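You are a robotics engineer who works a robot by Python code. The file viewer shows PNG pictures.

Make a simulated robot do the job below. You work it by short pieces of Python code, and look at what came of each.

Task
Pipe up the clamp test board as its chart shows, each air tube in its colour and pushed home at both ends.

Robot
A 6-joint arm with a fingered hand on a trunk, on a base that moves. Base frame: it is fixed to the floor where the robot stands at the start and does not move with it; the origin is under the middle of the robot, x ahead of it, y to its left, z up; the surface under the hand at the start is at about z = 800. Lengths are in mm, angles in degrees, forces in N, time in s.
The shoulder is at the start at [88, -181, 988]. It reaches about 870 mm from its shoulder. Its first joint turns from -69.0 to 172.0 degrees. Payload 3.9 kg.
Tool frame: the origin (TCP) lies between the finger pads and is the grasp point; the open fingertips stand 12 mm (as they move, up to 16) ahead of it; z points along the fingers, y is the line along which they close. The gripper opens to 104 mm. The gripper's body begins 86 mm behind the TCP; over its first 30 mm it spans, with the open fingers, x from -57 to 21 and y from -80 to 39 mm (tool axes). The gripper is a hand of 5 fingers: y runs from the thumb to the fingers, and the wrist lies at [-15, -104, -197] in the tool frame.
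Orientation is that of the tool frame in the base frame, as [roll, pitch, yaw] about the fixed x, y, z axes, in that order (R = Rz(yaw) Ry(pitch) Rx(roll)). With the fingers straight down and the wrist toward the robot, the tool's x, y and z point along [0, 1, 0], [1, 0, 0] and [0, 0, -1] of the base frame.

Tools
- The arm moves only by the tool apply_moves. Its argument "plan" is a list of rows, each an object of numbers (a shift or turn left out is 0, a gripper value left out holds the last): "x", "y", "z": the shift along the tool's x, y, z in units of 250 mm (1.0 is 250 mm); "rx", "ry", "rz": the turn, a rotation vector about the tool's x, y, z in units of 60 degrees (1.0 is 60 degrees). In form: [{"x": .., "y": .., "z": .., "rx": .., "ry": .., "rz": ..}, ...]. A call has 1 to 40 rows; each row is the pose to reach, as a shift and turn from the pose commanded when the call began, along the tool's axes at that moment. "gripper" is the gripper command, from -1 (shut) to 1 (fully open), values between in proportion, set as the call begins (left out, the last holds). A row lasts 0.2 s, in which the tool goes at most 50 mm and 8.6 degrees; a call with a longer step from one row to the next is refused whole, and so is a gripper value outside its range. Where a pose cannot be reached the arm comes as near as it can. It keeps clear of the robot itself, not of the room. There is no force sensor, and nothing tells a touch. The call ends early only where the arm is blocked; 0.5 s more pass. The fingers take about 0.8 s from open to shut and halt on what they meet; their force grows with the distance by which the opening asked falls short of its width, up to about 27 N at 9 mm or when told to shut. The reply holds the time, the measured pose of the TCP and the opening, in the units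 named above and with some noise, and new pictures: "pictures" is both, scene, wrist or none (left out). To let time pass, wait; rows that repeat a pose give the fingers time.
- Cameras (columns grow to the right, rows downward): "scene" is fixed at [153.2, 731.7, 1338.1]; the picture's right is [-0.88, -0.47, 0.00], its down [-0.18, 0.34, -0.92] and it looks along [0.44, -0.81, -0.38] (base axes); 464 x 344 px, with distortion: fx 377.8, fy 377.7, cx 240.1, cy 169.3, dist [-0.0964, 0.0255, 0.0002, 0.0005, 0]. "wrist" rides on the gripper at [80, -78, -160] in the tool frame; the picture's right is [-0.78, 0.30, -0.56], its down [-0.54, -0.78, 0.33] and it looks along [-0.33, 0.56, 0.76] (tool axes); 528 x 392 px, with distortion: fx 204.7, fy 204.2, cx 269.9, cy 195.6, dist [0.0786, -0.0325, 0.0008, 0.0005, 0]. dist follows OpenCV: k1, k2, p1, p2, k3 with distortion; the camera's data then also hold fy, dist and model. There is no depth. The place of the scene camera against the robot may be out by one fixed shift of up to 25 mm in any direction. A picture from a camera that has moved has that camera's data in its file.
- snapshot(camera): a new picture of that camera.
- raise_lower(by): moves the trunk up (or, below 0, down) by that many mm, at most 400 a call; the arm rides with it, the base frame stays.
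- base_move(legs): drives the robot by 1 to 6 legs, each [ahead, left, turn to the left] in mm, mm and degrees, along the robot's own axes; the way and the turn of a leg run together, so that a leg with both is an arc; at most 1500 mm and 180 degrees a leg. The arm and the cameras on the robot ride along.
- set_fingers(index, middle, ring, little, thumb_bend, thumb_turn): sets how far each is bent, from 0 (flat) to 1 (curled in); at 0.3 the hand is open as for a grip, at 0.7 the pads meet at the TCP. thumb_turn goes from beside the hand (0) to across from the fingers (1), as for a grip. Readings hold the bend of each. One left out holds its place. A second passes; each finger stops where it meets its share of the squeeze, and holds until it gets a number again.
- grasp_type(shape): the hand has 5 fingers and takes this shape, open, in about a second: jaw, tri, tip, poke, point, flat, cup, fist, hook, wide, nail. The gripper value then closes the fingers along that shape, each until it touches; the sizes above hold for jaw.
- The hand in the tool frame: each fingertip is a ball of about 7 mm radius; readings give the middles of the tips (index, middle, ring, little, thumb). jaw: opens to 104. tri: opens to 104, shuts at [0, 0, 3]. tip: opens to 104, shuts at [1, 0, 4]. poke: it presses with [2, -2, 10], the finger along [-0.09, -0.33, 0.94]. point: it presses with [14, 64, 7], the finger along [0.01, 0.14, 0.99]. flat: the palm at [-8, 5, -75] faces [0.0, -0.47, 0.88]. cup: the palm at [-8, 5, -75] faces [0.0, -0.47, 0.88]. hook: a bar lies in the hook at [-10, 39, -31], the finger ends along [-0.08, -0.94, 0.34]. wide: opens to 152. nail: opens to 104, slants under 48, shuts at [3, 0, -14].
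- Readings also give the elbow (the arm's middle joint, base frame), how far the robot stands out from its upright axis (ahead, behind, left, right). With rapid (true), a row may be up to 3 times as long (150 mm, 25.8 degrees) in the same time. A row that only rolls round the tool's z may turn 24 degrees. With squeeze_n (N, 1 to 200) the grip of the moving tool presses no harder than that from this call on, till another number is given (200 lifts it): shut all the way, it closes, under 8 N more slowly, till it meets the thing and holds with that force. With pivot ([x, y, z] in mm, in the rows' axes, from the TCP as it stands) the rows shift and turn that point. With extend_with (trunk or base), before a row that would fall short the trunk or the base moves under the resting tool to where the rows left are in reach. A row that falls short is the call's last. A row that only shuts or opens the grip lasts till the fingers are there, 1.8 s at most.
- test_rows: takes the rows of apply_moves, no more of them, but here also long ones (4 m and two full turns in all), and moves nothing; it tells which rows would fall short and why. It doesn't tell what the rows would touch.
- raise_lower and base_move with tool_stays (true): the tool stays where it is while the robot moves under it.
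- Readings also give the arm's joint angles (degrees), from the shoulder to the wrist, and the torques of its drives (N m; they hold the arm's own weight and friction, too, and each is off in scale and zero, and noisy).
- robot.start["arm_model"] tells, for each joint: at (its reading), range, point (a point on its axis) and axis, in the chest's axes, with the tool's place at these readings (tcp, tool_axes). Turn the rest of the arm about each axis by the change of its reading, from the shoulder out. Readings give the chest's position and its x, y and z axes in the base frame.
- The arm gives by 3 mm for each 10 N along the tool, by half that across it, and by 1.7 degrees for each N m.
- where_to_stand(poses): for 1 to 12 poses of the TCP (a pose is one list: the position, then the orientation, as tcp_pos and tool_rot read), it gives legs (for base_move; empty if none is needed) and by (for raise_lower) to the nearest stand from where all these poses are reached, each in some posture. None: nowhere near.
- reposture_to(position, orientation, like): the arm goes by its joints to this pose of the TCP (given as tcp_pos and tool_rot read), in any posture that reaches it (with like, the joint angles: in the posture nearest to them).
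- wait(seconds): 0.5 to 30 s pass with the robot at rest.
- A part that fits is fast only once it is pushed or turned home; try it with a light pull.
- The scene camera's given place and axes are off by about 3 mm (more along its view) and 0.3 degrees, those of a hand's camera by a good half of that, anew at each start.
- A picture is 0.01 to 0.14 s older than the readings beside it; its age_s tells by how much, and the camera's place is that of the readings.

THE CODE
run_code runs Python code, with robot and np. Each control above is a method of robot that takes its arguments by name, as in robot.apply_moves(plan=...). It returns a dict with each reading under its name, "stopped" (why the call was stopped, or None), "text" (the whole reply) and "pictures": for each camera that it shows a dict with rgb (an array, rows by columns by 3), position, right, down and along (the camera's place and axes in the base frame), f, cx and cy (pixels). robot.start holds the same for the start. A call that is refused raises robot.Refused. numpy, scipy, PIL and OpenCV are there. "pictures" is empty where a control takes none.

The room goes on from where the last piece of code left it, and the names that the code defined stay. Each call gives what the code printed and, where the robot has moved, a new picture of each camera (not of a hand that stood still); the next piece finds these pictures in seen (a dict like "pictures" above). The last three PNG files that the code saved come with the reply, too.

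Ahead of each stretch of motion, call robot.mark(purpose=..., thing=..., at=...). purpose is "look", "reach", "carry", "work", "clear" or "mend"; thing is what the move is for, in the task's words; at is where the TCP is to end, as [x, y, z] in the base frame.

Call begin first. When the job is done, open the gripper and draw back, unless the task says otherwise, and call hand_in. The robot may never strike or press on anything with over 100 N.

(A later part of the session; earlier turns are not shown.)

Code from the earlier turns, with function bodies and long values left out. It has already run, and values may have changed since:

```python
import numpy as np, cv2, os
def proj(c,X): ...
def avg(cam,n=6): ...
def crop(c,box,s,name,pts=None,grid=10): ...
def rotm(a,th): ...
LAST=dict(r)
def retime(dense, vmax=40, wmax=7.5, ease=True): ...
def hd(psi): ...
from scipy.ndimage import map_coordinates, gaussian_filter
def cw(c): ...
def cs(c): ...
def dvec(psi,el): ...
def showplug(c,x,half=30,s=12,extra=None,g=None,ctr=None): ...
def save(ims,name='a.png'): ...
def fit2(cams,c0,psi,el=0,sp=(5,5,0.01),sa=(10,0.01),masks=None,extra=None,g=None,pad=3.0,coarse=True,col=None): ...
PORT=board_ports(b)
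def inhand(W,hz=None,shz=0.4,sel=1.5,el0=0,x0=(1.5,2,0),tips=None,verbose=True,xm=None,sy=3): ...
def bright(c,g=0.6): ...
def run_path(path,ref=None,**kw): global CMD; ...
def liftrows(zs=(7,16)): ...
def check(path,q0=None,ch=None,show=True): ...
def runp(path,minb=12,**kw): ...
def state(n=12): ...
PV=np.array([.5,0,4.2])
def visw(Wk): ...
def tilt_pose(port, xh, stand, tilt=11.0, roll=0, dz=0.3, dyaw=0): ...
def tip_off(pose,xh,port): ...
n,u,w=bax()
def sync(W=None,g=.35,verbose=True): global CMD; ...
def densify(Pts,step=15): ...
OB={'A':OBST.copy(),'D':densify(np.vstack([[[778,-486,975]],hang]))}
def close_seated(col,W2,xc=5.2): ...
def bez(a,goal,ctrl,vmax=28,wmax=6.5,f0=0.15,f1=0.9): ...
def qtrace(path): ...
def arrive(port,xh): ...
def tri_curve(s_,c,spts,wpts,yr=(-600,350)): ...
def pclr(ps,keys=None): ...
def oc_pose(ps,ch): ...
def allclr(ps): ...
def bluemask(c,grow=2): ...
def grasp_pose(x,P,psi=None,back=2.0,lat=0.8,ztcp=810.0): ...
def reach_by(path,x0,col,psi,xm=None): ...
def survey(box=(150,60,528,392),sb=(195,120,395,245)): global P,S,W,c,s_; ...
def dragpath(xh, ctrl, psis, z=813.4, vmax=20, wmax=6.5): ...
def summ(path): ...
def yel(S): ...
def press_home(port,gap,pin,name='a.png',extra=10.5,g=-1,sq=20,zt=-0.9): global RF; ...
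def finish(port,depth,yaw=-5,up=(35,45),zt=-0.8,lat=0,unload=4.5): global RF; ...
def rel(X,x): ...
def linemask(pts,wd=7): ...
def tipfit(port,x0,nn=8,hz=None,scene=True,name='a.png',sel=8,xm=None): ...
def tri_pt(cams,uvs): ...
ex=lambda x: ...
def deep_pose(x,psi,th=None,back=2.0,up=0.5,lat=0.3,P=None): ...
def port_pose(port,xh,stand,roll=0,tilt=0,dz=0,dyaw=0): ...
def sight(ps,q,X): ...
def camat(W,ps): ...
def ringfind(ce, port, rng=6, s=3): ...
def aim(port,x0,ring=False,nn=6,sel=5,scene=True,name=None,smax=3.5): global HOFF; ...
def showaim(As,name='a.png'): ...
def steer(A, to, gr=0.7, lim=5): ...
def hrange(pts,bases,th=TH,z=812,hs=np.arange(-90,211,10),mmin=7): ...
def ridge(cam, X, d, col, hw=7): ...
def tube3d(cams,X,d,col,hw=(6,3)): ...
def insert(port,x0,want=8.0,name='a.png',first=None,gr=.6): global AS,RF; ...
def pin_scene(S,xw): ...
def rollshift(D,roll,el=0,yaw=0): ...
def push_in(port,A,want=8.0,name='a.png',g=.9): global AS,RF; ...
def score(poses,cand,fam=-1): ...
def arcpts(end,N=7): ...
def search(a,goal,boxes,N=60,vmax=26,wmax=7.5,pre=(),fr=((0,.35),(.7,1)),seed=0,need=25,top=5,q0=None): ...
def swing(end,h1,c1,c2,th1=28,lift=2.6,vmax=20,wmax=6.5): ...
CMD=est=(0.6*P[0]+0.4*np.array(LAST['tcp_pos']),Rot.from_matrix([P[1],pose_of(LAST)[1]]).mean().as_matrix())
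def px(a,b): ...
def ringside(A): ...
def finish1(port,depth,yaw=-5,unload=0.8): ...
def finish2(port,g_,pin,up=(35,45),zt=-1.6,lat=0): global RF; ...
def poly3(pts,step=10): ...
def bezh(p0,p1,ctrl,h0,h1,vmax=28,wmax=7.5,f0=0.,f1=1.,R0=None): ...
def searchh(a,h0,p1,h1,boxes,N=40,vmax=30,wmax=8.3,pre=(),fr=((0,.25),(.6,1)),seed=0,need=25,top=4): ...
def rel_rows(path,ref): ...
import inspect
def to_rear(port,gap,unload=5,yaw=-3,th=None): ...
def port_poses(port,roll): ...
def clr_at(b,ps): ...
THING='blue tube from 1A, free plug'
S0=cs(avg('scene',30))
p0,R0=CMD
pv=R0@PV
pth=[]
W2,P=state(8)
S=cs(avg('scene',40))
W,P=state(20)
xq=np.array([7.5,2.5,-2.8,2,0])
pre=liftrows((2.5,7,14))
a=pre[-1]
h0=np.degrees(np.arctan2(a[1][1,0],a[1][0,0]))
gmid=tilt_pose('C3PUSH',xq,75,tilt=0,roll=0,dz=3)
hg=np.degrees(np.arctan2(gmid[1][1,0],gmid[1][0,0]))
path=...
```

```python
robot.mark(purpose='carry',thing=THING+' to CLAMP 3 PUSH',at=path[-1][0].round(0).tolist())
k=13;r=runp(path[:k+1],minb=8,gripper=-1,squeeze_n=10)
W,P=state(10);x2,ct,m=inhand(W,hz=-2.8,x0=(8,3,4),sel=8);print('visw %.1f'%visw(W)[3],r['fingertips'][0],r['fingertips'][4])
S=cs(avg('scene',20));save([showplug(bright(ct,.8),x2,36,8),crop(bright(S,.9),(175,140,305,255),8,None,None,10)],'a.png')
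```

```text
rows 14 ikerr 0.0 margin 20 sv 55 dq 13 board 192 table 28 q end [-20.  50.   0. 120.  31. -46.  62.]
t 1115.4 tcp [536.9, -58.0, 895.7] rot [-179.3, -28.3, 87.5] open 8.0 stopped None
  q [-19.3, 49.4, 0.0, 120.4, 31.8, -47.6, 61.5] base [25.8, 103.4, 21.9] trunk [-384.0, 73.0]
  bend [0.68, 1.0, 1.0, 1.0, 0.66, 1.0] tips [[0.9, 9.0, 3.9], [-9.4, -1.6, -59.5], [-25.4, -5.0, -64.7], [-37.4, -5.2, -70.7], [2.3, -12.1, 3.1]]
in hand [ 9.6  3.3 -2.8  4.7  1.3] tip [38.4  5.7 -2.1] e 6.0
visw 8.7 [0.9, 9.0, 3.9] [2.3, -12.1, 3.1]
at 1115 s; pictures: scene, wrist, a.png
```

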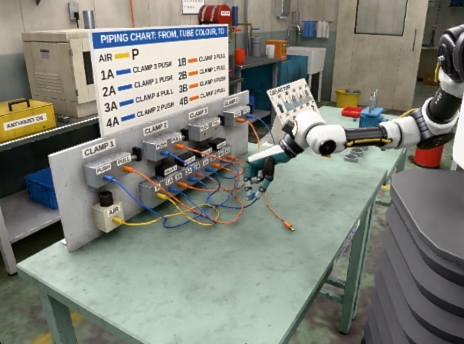

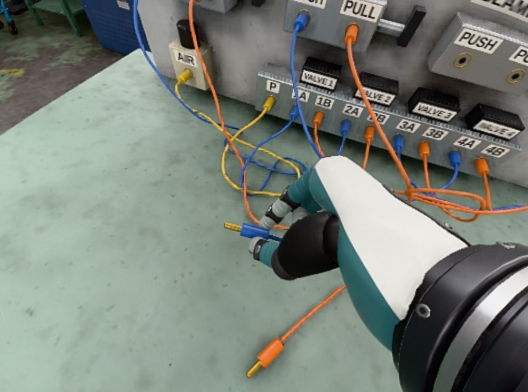

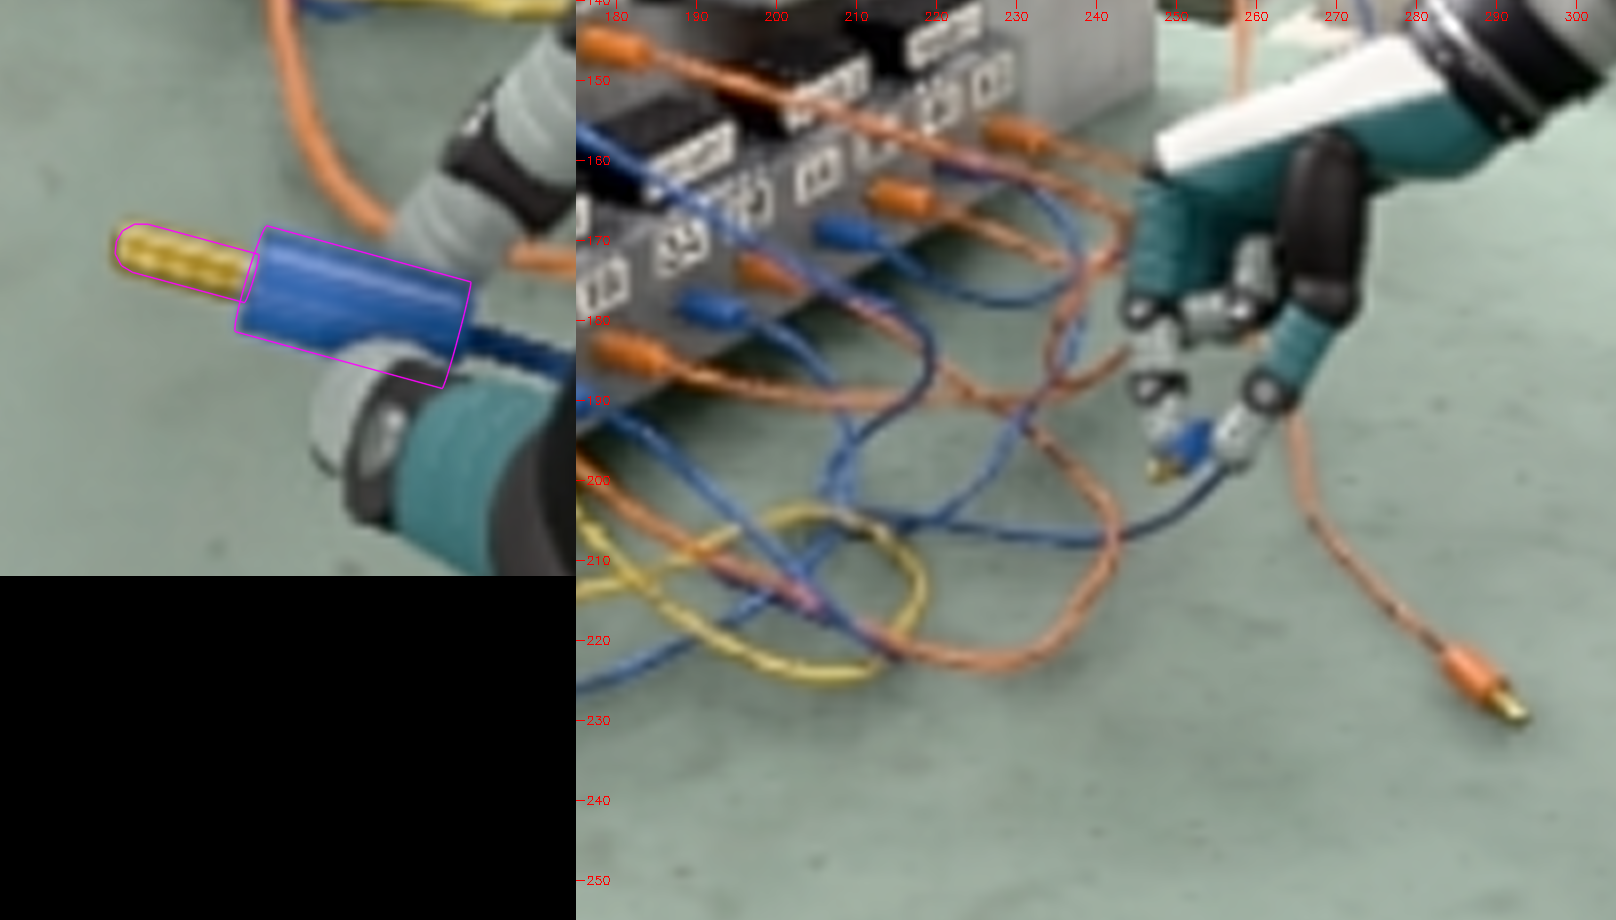

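```python
k2=24;r=runp(path[k+1:k2+1],minb=8);k=k2
W,P=state(10);x2,ct,m=inhand(W,hz=-2.8,x0=(x2[0],x2[1],x2[3]),sel=8);print('visw %.1f'%visw(W)[3],r['fingertips'][0],r['fingertips'][4])
S=cs(avg('scene',20));save([showplug(bright(ct,.8),x2,36,8),crop(bright(S,.9),(175,130,305,245),8,None,None,10)],'a.png')
```

```text
rows 11 ikerr 0.0 margin 14 sv 54 dq 9 board 174 table 106 q end [  12.   21.    0.  101.  -24. -101.  111.]
t 1118.7 tcp [612.3, -168.7, 940.1] rot [-179.8, -27.3, 0.4] open 8.0 stopped None
  q [12.5, 20.6, 0.0, 101.1, -23.8, -101.3, 111.0] base [25.8, 103.4, 21.9] trunk [-384.0, 73.0]
  bend [0.68, 1.0, 1.0, 1.0, 0.66, 1.0] tips [[0.9, 9.0, 3.9], [-9.4, -1.6, -59.5], [-25.4, -5.0, -64.7], [-37.4, -5.2, -70.7], [2.3, -12.1, 3.1]]
in hand [ 9.8  3.4 -2.7  3.2  5.2] tip [38.6  5.  -0.1] e 18.1
visw 9.0 [0.9, 9.0, 3.9] [2.3, -12.1, 3.1]
at 1119 s; pictures: scene, wrist, a.png
```

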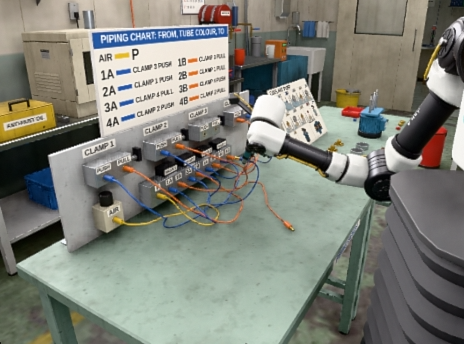

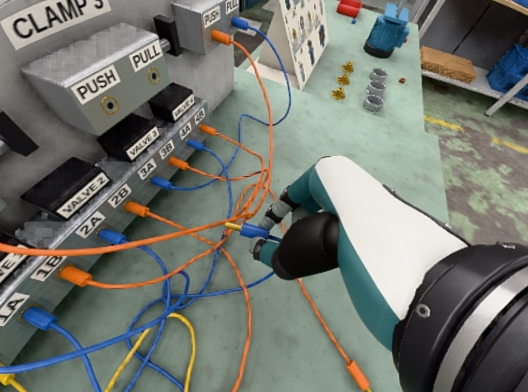

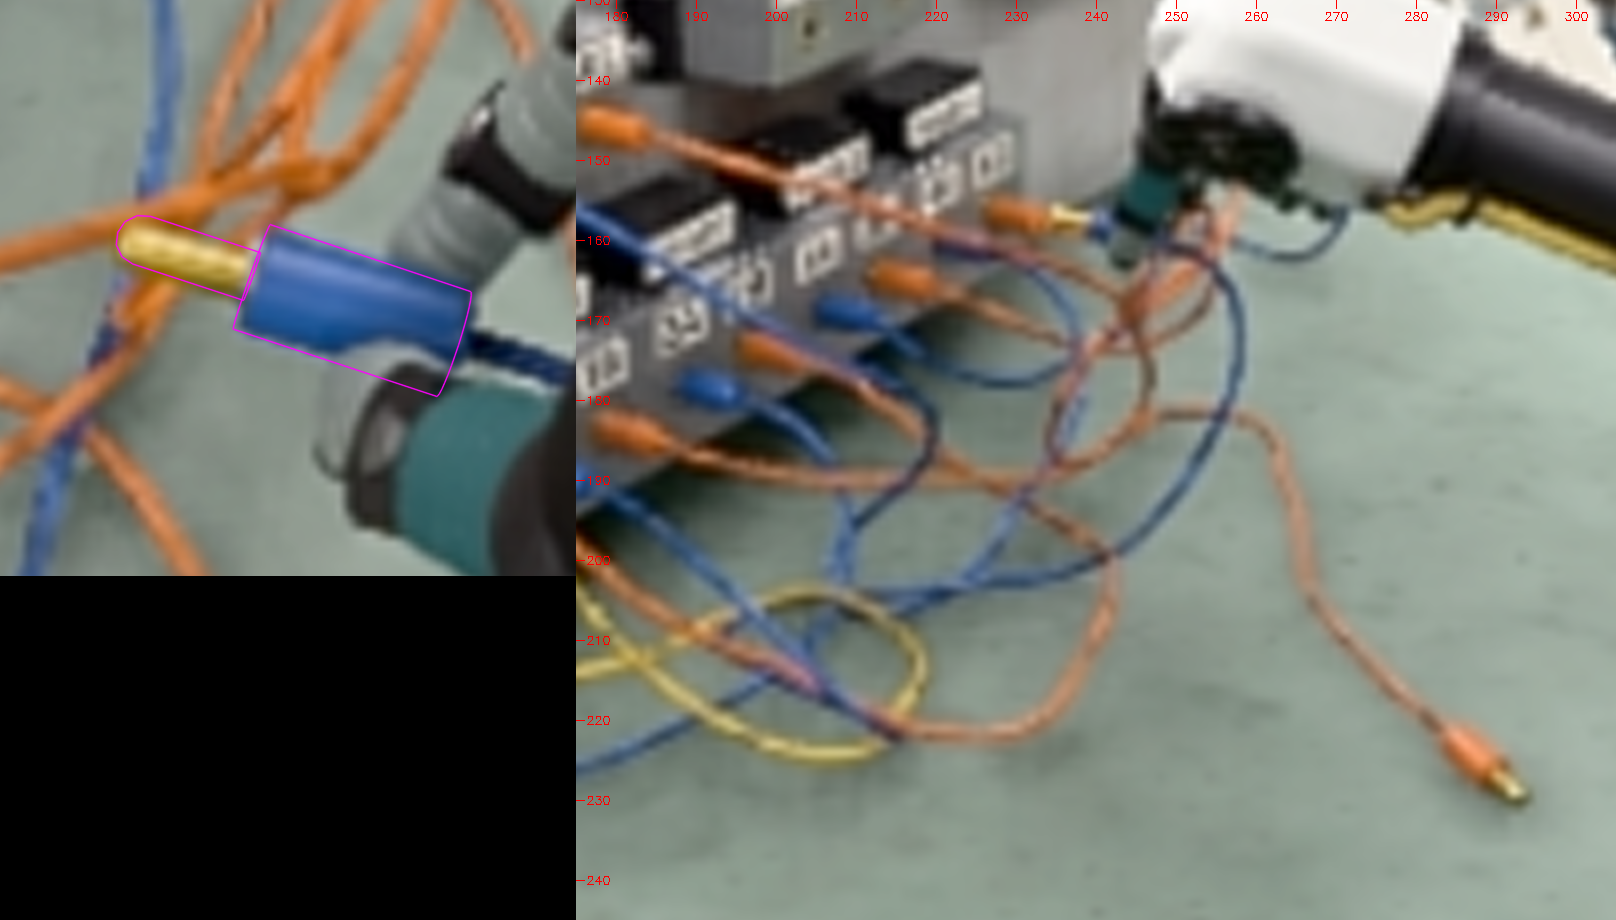

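```python
sync(W,g=.8)
xq=x2.copy();xq[4]=6
goal=tilt_pose('C3PUSH',xq,20,tilt=1,roll=0,dz=0);print(goal[0],allclr(goal),allclr(tilt_pose('C3PUSH',xq,-10,tilt=1,roll=0,dz=0)))
path=bez(CMD,goal,[(640,-200,962),goal[0]-50*n],vmax=18,f0=0,f1=.6);print(summ(path),[p.round(0).tolist() for p,R in path])
robot.mark(purpose='carry',thing=THING+' to CLAMP 3 PUSH',at=goal[0].round(0).tolist())
k=max(i for i,(p,R) in enumerate(path) if p[0]<712);r=runp(path[:k+1],minb=8)
W,P=state(10);x2,ct,m=inhand(W,hz=-2.8,x0=(x2[0],x2[1],x2[3]),el0=6,sel=8);print('visw %.1f'%visw(W)[3],r['fingertips'][0],r['fingertips'][4])
S=cs(avg('scene',20));save([showplug(bright(ct,.8),x2,36,8),crop(bright(S,.9),(175,115,305,235),8,None,None,10)],'a.png')
```

```text
measured - commanded [ 1.6 -0.  -2.3]
[ 735.3 -223.7  978. ] ([41.0, 24.0, 0.0, 61.0, -23.0, -92.0, 108.0], 'mg 23 sv 80 board 48 table 166', {}) ([49.0, 23.0, 0.0, 48.0, -26.0, -86.0, 108.0], 'mg 29 sv 64 board 18 table 166', {})
rows 10 ikerr 0.0 margin 12 sv 80 dq 5 board 48 table 127 q end [ 41.  24.   0.  61. -23. -92. 108.]
obst 44.0 pin 43
True [[618.0, -175.0, 945.0], [629.0, -185.0, 952.0], [641.0, -194.0, 958.0], [655.0, -202.0, 964.0], [669.0, -209.0, 969.0], [684.0, -214.0, 972.0], [700.0, -219.0, 975.0], [716.0, -222.0, 977.0], [729.0, -223.0, 978.0], [735.0, -224.0, 978.0]]
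rows 7 ikerr 0.0 margin 12 sv 89 dq 5 board 83 table 127 q end [ 34.  25.   0.  74. -21. -98. 108.]
t 1120.7 tcp [702.7, -218.3, 976.7] rot [179.7, -22.3, -5.1] open 7.9 stopped None
  q [33.9, 24.8, 0.0, 74.0, -21.3, -99.0, 107.0] base [25.8, 103.4, 21.9] trunk [-384.0, 73.0]
  bend [0.68, 1.0, 1.0, 1.0, 0.66, 1.0] tips [[0.9, 9.0, 3.9], [-9.4, -1.6, -59.5], [-25.4, -5.0, -64.7], [-37.4, -5.2, -70.7], [2.3, -12.1, 3.1]]
in hand [10.2  2.9 -2.8  6.9  8.2] tip [38.6  6.3  1.3] e 11.1
visw 9.0 [0.9, 9.0, 3.9] [2.3, -12.1, 3.1]
at 1121 s; pictures: scene, wrist, a.png
```

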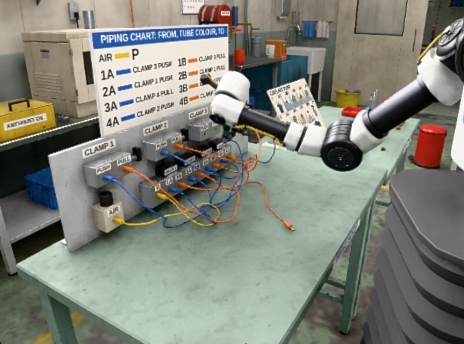

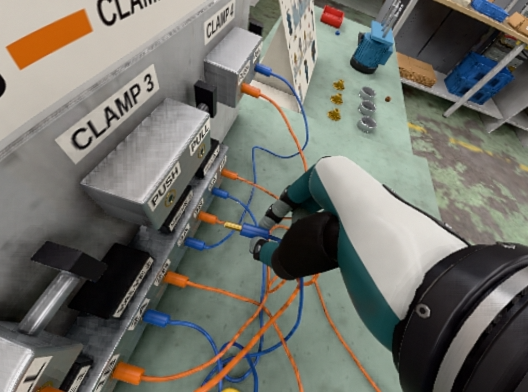

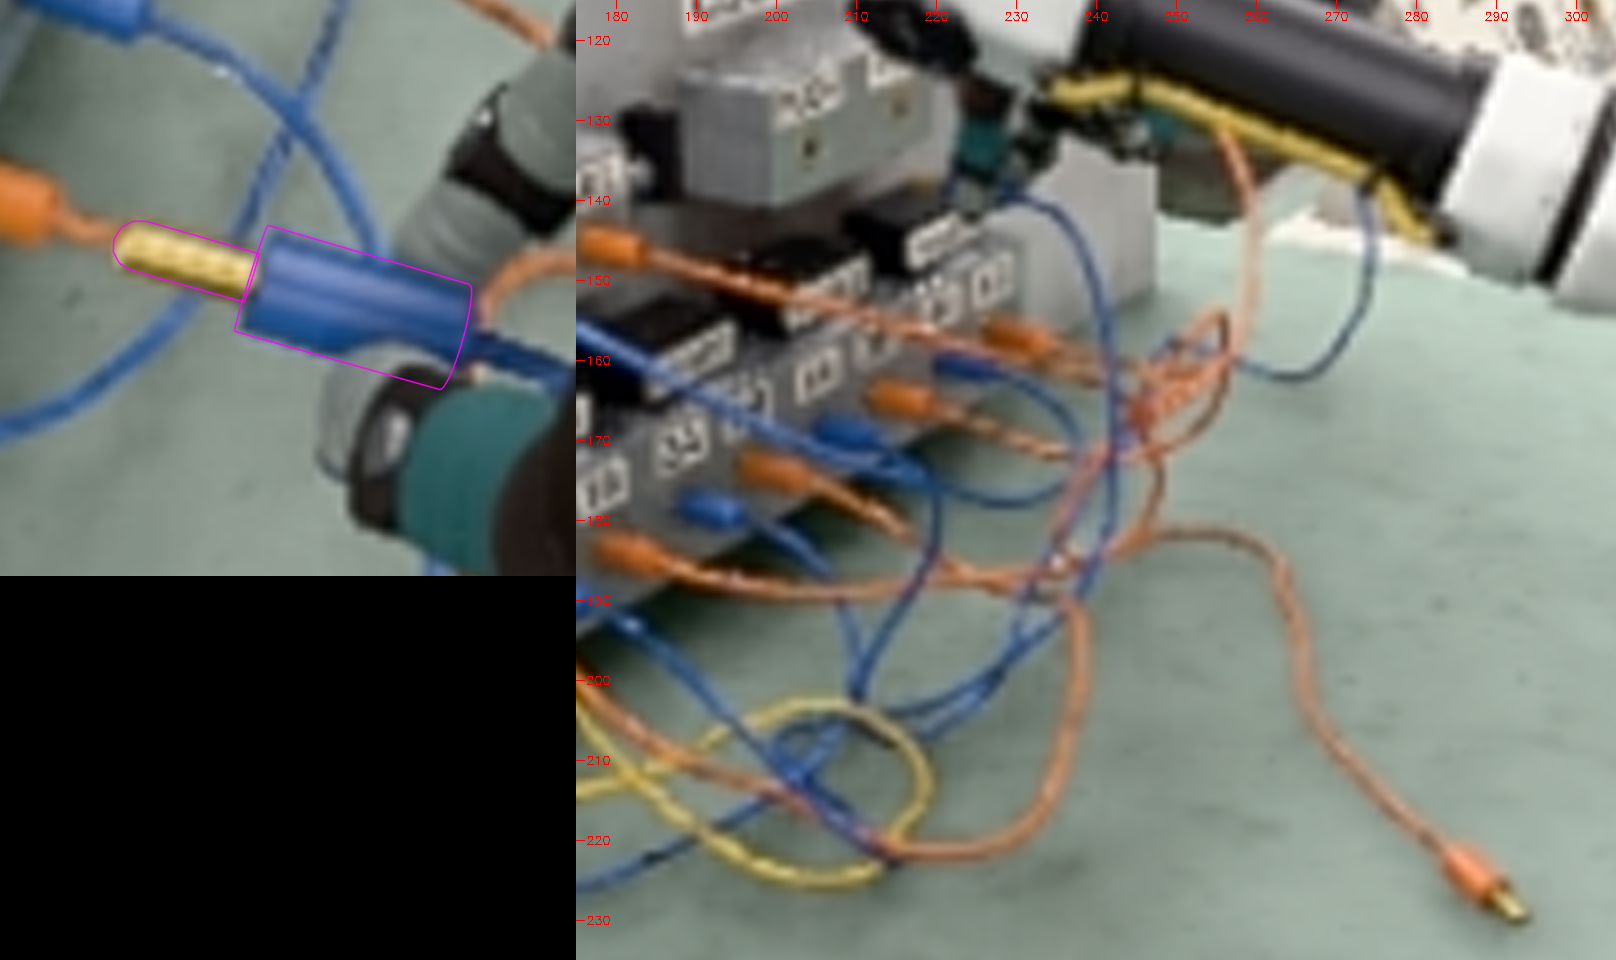

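```python
sync(W,g=.8)
xq=x2.copy();xq[3]=5;xq[4]=9
goal=tilt_pose('C3PUSH',xq,20,tilt=1,roll=0,dz=0);print(goal[0],allclr(goal),allclr(tilt_pose('C3PUSH',xq,-10,tilt=1,roll=0,dz=0)))
path=bez(CMD,goal,[goal[0]-14*n],vmax=14,f0=0,f1=.9);r=runp(path,minb=8)
A=aim('C3PUSH',x2,ring=True,sel=8,nn=12);showaim([A]);print(ringside(A))
```

```text
measured - commanded [1.8 0.2 0.9]
[ 735.2 -222.8  978.6] ([45.0, 23.0, 0.0, 56.0, -25.0, -94.0, 107.0], 'mg 21 sv 74 board 47 table 167', {}) ([53.0, 22.0, 0.0, 41.0, -28.0, -86.0, 109.0], 'mg 29 sv 54 board 17 table 167', {})
rows 4 ikerr 0.0 margin 18 sv 74 dq 6 board 47 table 181 q end [ 45.  23.   0.  56. -25. -94. 107.]
t 1121.9 tcp [736.2, -222.8, 976.9] rot [179.3, -19.3, -7.1] open 7.9 stopped None
  q [44.5, 23.2, 0.0, 56.9, -24.6, -94.7, 106.5] base [25.8, 103.4, 21.9] trunk [-384.0, 73.0]
  bend [0.68, 1.0, 1.0, 1.0, 0.66, 1.0] tips [[0.9, 9.0, 3.9], [-9.4, -1.6, -59.5], [-25.4, -5.0, -64.7], [-37.4, -5.2, -70.7], [2.3, -12.1, 3.1]]
ring [-1.3  0.3] 0.33 0.67 hand off [ 0.1  1.2 -0.5]
in hand [10.6  2.1 -2.7 14.7 11.2] e 19.0 tip [-19.1   4.6  -0.8] yaw 9.6 el 2.8 visw 9.3 centre [ 0.3 -2.1]
pin above fit -1.5 mm (contrast 21)
   with scene: tip [-19.1   4.   -2.3] yaw 8.8 el 1.0
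ring edges -8.0 10.5 peak 31
1.25
at 1122 s; pictures: scene, wrist, a.png
```

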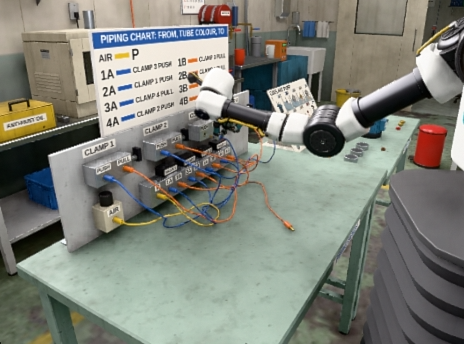

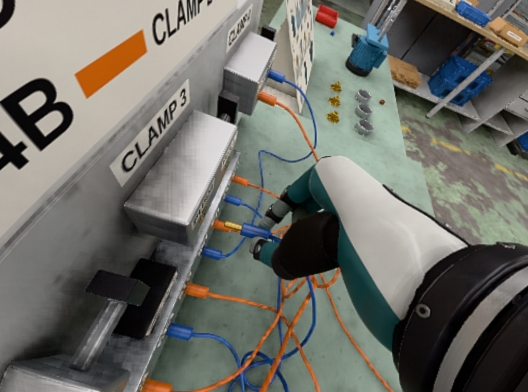

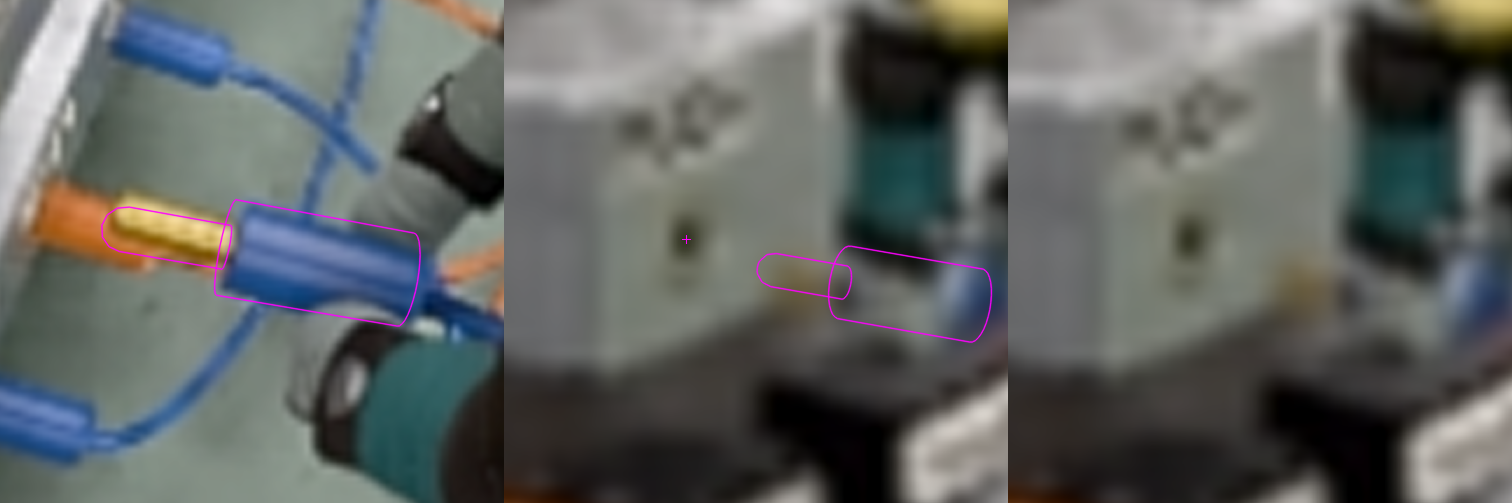

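```python
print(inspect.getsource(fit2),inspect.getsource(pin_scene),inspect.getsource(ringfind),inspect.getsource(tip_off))
W=A['W'];f=W['rgb'].astype(float);h=(f[...,0]-f[...,1])/(f[...,0]+8)
c2=dict(W);c2['rgb']=np.dstack([np.clip(h*500,0,255).astype(np.uint8)]*3)
save([crop(bright(W,.8),(200,205,280,250),11,None,None,10),crop(c2,(200,205,280,250),11,None,None,10)],'a.png');print(h[222:232,214:238:2].round(2))
```

```text
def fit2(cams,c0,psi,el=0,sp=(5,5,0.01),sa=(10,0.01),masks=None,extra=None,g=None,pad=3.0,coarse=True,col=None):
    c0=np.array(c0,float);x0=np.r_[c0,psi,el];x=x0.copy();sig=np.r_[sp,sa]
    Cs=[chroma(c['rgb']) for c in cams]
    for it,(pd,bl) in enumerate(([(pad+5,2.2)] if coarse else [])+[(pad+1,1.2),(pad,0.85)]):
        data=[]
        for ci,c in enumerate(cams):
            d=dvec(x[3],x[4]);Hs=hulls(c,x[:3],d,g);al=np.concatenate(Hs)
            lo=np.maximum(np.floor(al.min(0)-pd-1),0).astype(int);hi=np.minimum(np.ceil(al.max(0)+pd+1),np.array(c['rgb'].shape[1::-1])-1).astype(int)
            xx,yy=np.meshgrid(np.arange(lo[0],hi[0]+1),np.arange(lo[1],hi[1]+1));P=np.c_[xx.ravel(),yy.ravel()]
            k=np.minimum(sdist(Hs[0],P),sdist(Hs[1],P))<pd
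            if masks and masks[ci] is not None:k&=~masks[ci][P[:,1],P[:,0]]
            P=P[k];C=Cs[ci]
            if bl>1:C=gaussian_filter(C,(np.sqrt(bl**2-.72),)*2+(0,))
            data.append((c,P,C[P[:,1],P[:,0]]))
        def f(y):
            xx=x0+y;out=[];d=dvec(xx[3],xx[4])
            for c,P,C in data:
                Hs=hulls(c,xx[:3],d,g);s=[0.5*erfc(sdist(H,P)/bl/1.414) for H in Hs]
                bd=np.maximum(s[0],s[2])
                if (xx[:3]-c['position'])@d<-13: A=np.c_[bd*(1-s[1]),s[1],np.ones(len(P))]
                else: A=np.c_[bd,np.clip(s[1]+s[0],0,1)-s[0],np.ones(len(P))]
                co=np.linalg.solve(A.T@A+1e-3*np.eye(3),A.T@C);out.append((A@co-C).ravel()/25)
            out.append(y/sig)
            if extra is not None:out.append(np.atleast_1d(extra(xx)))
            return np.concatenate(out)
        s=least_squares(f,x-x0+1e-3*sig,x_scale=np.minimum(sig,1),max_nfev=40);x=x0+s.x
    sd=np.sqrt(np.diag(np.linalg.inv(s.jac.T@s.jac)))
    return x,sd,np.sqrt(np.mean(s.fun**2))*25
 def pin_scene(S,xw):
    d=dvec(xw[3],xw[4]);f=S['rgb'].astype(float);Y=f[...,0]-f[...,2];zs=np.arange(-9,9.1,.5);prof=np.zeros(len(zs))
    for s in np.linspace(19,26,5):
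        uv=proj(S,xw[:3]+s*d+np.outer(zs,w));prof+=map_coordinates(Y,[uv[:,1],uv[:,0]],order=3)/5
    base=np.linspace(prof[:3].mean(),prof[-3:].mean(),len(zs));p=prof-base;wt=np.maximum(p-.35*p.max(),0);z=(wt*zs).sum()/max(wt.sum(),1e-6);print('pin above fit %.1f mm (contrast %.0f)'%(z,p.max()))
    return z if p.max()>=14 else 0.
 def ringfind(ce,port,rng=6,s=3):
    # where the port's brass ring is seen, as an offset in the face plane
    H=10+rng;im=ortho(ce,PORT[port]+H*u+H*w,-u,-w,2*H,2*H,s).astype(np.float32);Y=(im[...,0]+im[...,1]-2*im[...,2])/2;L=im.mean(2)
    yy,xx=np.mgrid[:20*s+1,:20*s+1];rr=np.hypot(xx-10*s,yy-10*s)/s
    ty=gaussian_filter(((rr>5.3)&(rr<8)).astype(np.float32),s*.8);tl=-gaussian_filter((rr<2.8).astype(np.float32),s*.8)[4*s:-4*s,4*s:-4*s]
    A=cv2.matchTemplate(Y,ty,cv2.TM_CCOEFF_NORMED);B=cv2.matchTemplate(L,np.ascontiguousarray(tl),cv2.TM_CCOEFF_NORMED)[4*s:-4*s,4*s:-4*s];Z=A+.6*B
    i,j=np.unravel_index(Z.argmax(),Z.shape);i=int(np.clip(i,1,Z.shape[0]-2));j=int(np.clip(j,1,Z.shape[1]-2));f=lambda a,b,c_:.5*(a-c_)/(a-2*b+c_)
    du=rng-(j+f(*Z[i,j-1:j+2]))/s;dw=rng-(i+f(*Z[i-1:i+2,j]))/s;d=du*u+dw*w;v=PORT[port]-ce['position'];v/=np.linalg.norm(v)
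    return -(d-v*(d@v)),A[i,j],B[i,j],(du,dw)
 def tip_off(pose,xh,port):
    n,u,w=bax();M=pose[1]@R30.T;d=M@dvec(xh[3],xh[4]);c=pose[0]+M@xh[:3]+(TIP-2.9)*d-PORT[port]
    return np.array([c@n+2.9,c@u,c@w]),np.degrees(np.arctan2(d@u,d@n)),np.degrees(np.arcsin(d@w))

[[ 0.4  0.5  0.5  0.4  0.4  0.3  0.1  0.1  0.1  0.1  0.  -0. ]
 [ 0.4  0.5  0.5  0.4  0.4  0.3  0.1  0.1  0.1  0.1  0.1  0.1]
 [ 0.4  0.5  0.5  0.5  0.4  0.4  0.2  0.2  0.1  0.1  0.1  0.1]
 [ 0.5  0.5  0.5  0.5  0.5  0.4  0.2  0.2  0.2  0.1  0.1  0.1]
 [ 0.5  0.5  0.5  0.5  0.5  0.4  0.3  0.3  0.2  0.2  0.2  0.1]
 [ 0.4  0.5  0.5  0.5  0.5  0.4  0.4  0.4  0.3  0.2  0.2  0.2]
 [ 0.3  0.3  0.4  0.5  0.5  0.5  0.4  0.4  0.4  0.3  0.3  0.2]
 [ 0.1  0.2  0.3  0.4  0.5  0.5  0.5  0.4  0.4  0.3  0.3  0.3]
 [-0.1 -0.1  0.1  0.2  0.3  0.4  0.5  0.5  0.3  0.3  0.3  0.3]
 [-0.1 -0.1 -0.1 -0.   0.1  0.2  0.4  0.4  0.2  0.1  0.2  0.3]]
at 1122 s; pictures: a.png
```

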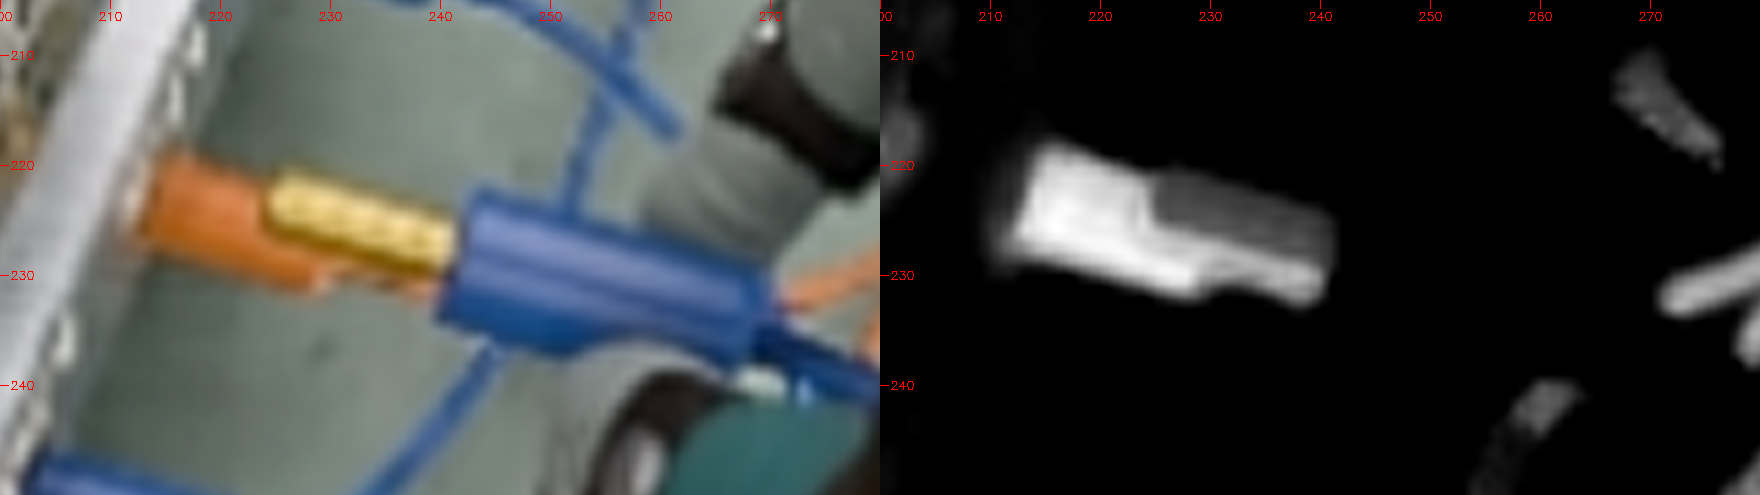

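```python
def noorange(c):
    f=c['rgb'].astype(float);h=(f[...,0]-f[...,1])/(f[...,0]+8);a=np.clip((h-.22)/.14,0,1)[...,None]*(f[...,:1]>60)
    c=dict(c);c['rgb']=(f*(1-a)+a*np.array([100,116,104.])).round().astype(np.uint8);return c
PREP=noorange
src=inspect.getsource(aim).replace("ct=toolcam(W);","ct=PREP(toolcam(W));");exec(src);aim_src=src
A=aim('C3PUSH',np.array([9.8,3,-2.8,6,9]),ring=True,sel=8,nn=20);showaim([A]);print(ringside(A))
ce=A['ce'];P0=PORT['C3PUSH'];pts=proj(ce,[P0+a*u for a in (-8.5,0,8.5)]+[P0+a*w for a in (-8.5,8.5)]+[P0-a*n for a in (5,10,15,20,25,30,35)])
f=ce['rgb'].astype(float);Y=np.clip(((f[...,0]+f[...,1])/2-f[...,2])*5,0,255).astype(np.uint8);c2=dict(ce);c2['rgb']=np.dstack([Y]*3)
save([crop(bright(ce,.7),(185,198,245,240),15,None,pts,0),crop(c2,(185,198,245,240),15,None,pts,0)],'b.png')
```

```text
ring [-1.3  0.3] 0.33 0.67 hand off [ 0.1  1.2 -0.5]
in hand [ 9.8  2.4 -2.8  6.5  8.1] e 10.1 tip [-19.5   1.4  -2.2] yaw 1.6 el -0.4 visw 9.2 centre [ 0.7 -2. ]
pin above fit -1.3 mm (contrast 24)
   with scene: tip [-19.5   0.9  -3.4] yaw 1.0 el -1.9
ring edges -8.0 10.5 peak 31
1.25
at 1122 s; pictures: a.png, b.png
```

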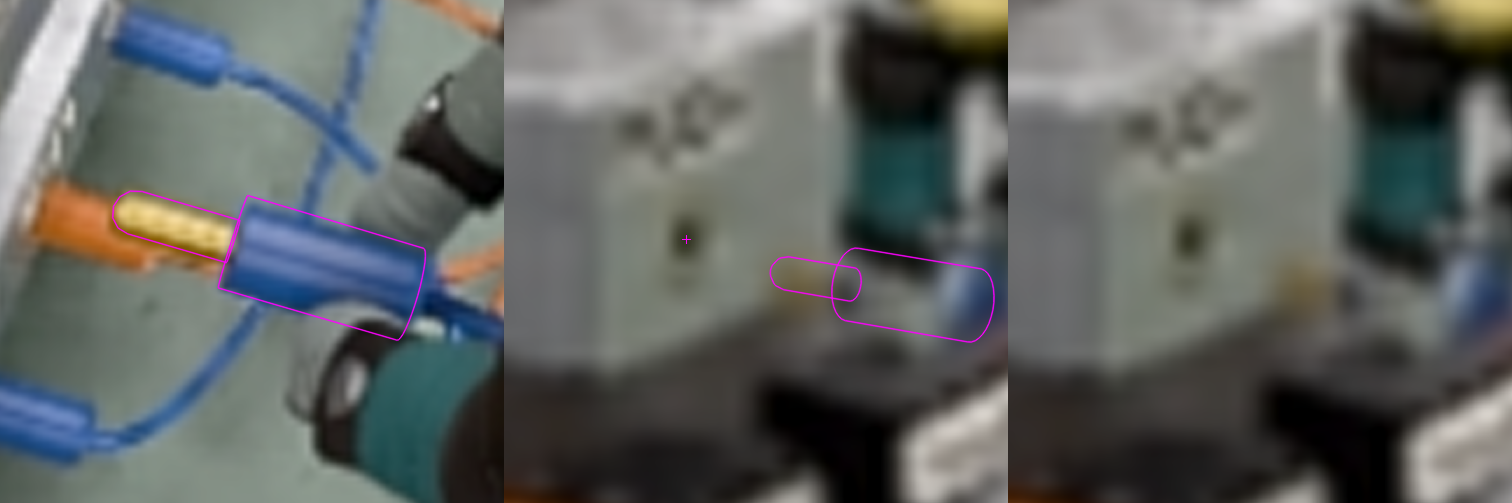

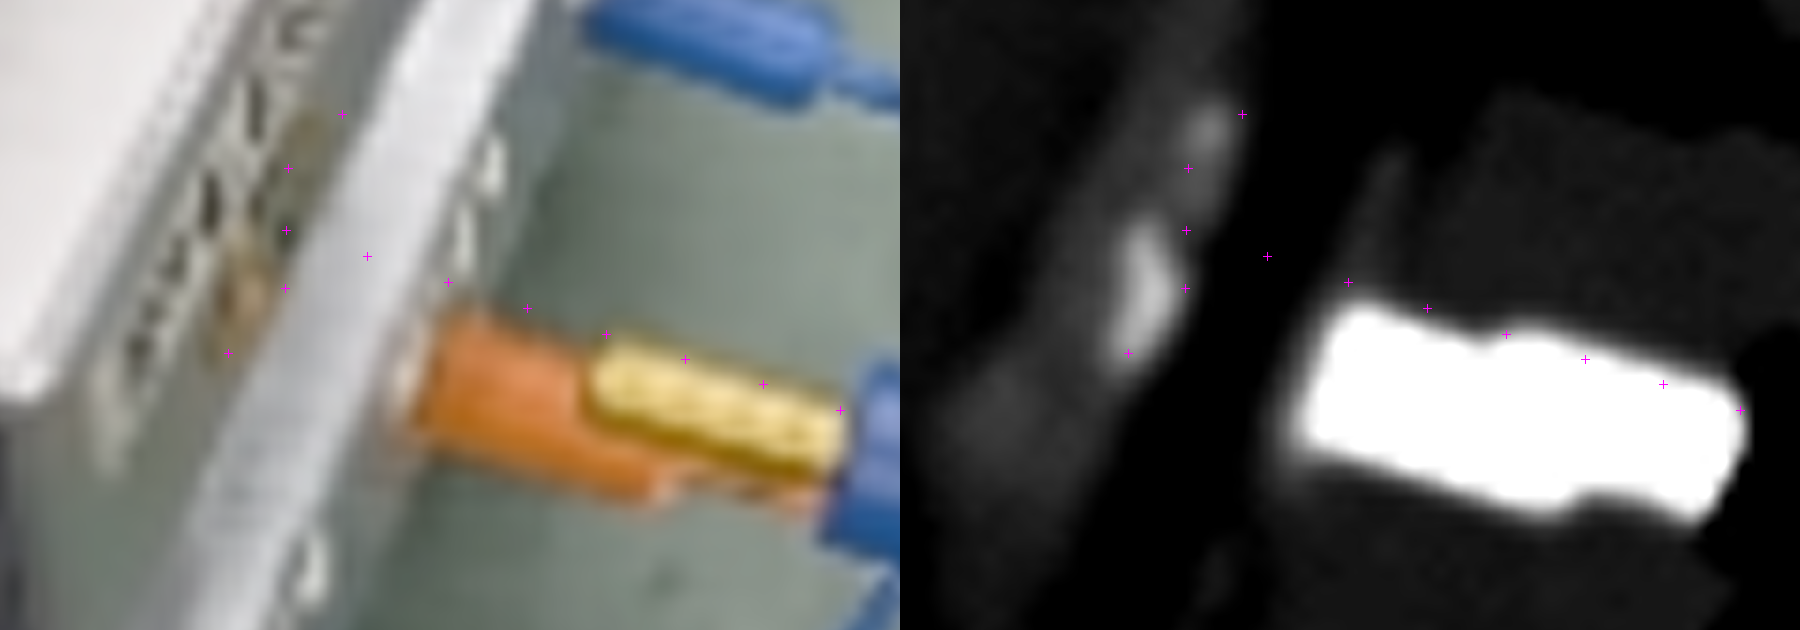

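```python
A['o']=np.array([-20.2,0.2,-3.1]);HOFF=np.array([-0.6,0.45,-0.4])
robot.mark(purpose='carry',thing=THING+' to CLAMP 3 PUSH',at=(CMD[0]+15*n+3*w).round(0).tolist())
r=steer(A,-5,gr=.5);A2=aim('C3PUSH',A['x'],ring=False,nn=24,sel=6);showaim([A,A2]);print(ringside(A2),r['tcp_pos'],CMD[0])
def ringpic(A,box=(200,200,250,240),s=18,name='b.png'):
    ce=A['ce'];P0=PORT[A['port']];pts=proj(ce,[P0+a*u for a in (-8.5,0,8.5)]+[P0-a*n for a in (2.5,5,7.5,10,15,20)])
    f=ce['rgb'].astype(float);Y=np.clip(((f[...,0]+f[...,1])/2-f[...,2])*5,0,255).astype(np.uint8);c2=dict(ce);c2['rgb']=np.dstack([Y]*3)
    save([crop(bright(ce,.7),box,s,None,pts,0),crop(c2,box,s,None,pts,0)],name)
ringpic(A2)
```

```text
in hand [ 9.5  2.7 -2.8  4.2  5.6] e 8.5 tip [-5.4 -0.2 -0.6] yaw -1.2 el -2.0 visw 9.4 centre [0.4 0.3]
pin above fit 0.6 mm (contrast 14)
   with scene: tip [-5.4 -0.2 -0.6] yaw -1.2 el -2.0
ring edges -11.0 7.5 peak 17
-1.75 [751.4, -222.6, 979.4] [ 750.3 -223.4  981.2]
at 1123 s; pictures: scene, wrist, a.png, b.png
```

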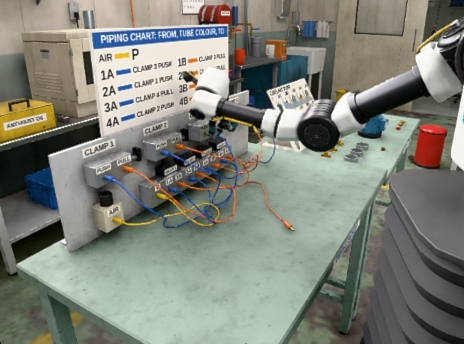

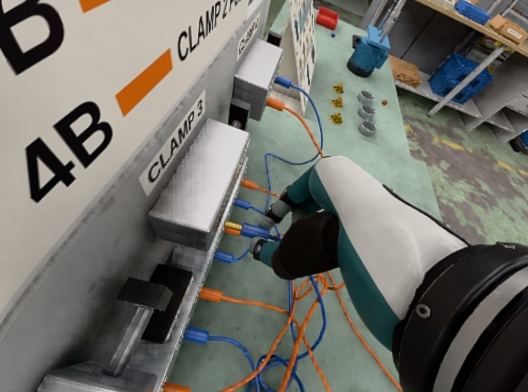

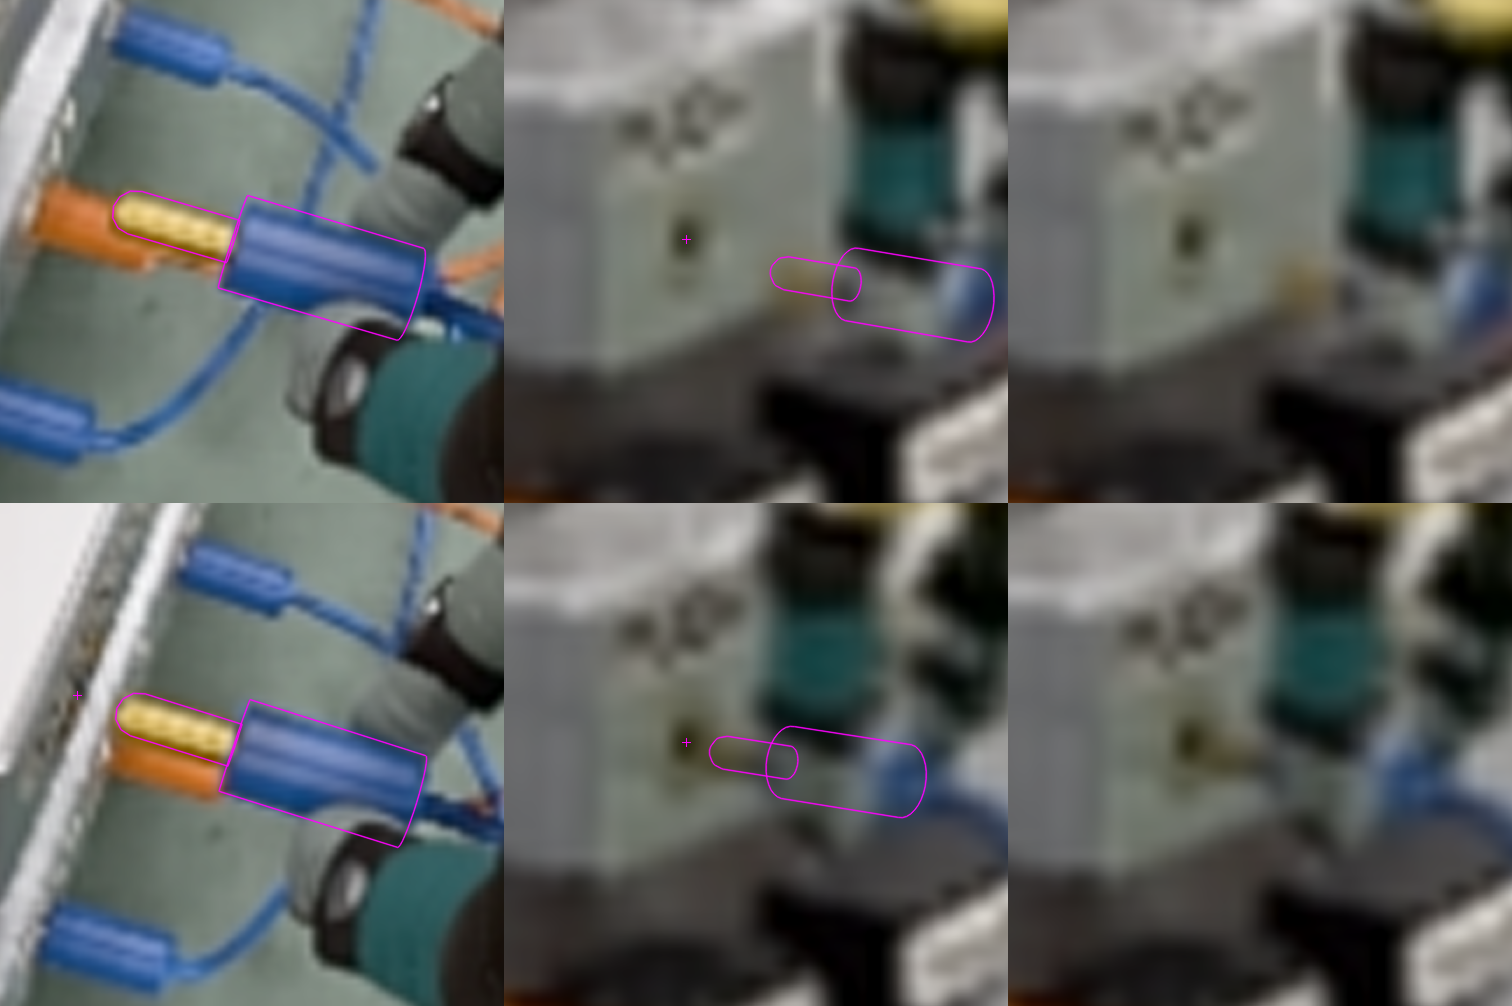

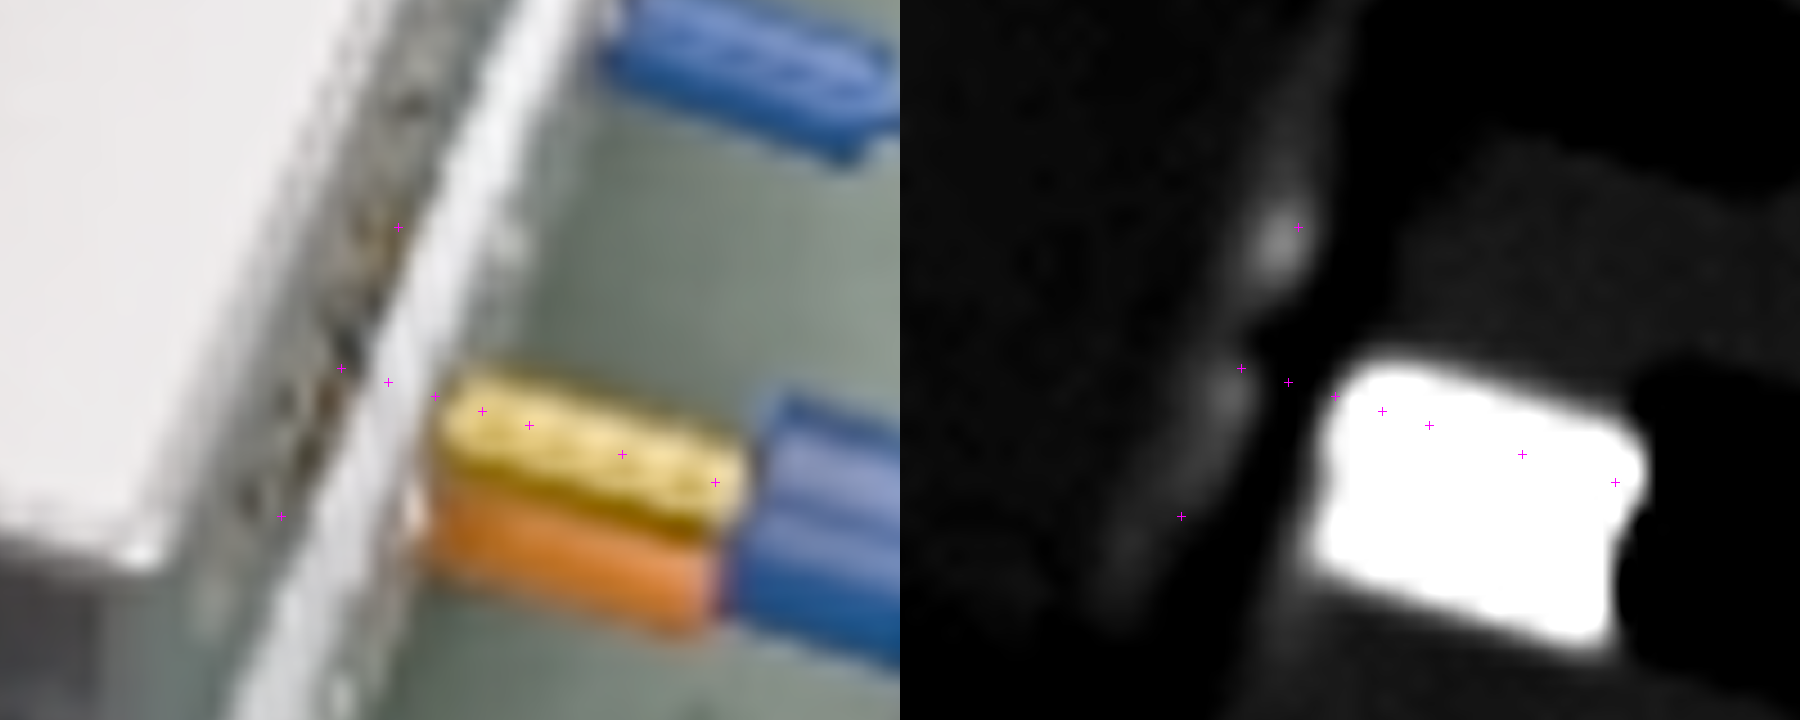

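```python
S=cs(avg('scene',80));xw=A2['xw'];d=dvec(xw[3],xw[4]);P0=PORT['C3PUSH'];p_=proj(S,[P0-8*n])[0]
def ydiff(S,S0):
    f=S['rgb'].astype(float);g=S0['rgb'].astype(float);g=g*np.median(f[20:100,100:200].reshape(-1,3)/np.maximum(g[20:100,100:200].reshape(-1,3),1),0)
    Y=((f[...,0]+f[...,1])/2-f[...,2])-((g[...,0]+g[...,1])/2-g[...,2]);return Y
Y=ydiff(S,S0);c2=dict(S);c2['rgb']=np.dstack([np.clip(60+Y*8,0,255).astype(np.uint8)]*3);box=(p_[0]-8,p_[1]-8,p_[0]+8,p_[1]+8)
pts=proj(S,[P0-k*n for k in (0,5,10,15,20)])
save([crop(bright(S,.8),box,38,None,pts,0),crop(bright(S0,.8),box,38,None,pts,0),crop(c2,box,38,None,pts,0)],'a.png')
zs=np.arange(-9,9.1,.5)
for s in (8,11,14):
    uv=proj(S,P0-s*n+np.outer(zs,w));p=map_coordinates(Y,[uv[:,1],uv[:,0]],order=3);wt=np.maximum(p-.4*p.max(),0);print(s,(wt*zs).sum()/wt.sum(),p.max())
L=S0['rgb'].astype(float).mean(2);uv=proj(S,P0+np.outer(zs,w));print(map_coordinates(L,[uv[:,1],uv[:,0]],order=3).round(0))
```

```text
8 -1.412561087432249 8.630362921456804
11 -0.4242332429534634 8.305825791687049
14 0.5460067238676977 2.4975618175778402
[103. 101. 101. 103. 105. 107. 109. 109. 107. 103.  96.  88.  80.  71.  63.  57.  53.  52.  52.  54.  57.  62.  67.  73.  80.  87.  93.  99. 104. 108. 111.
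 113. 114. 114. 114. 113. 111.]
at 1123 s; pictures: a.png
```

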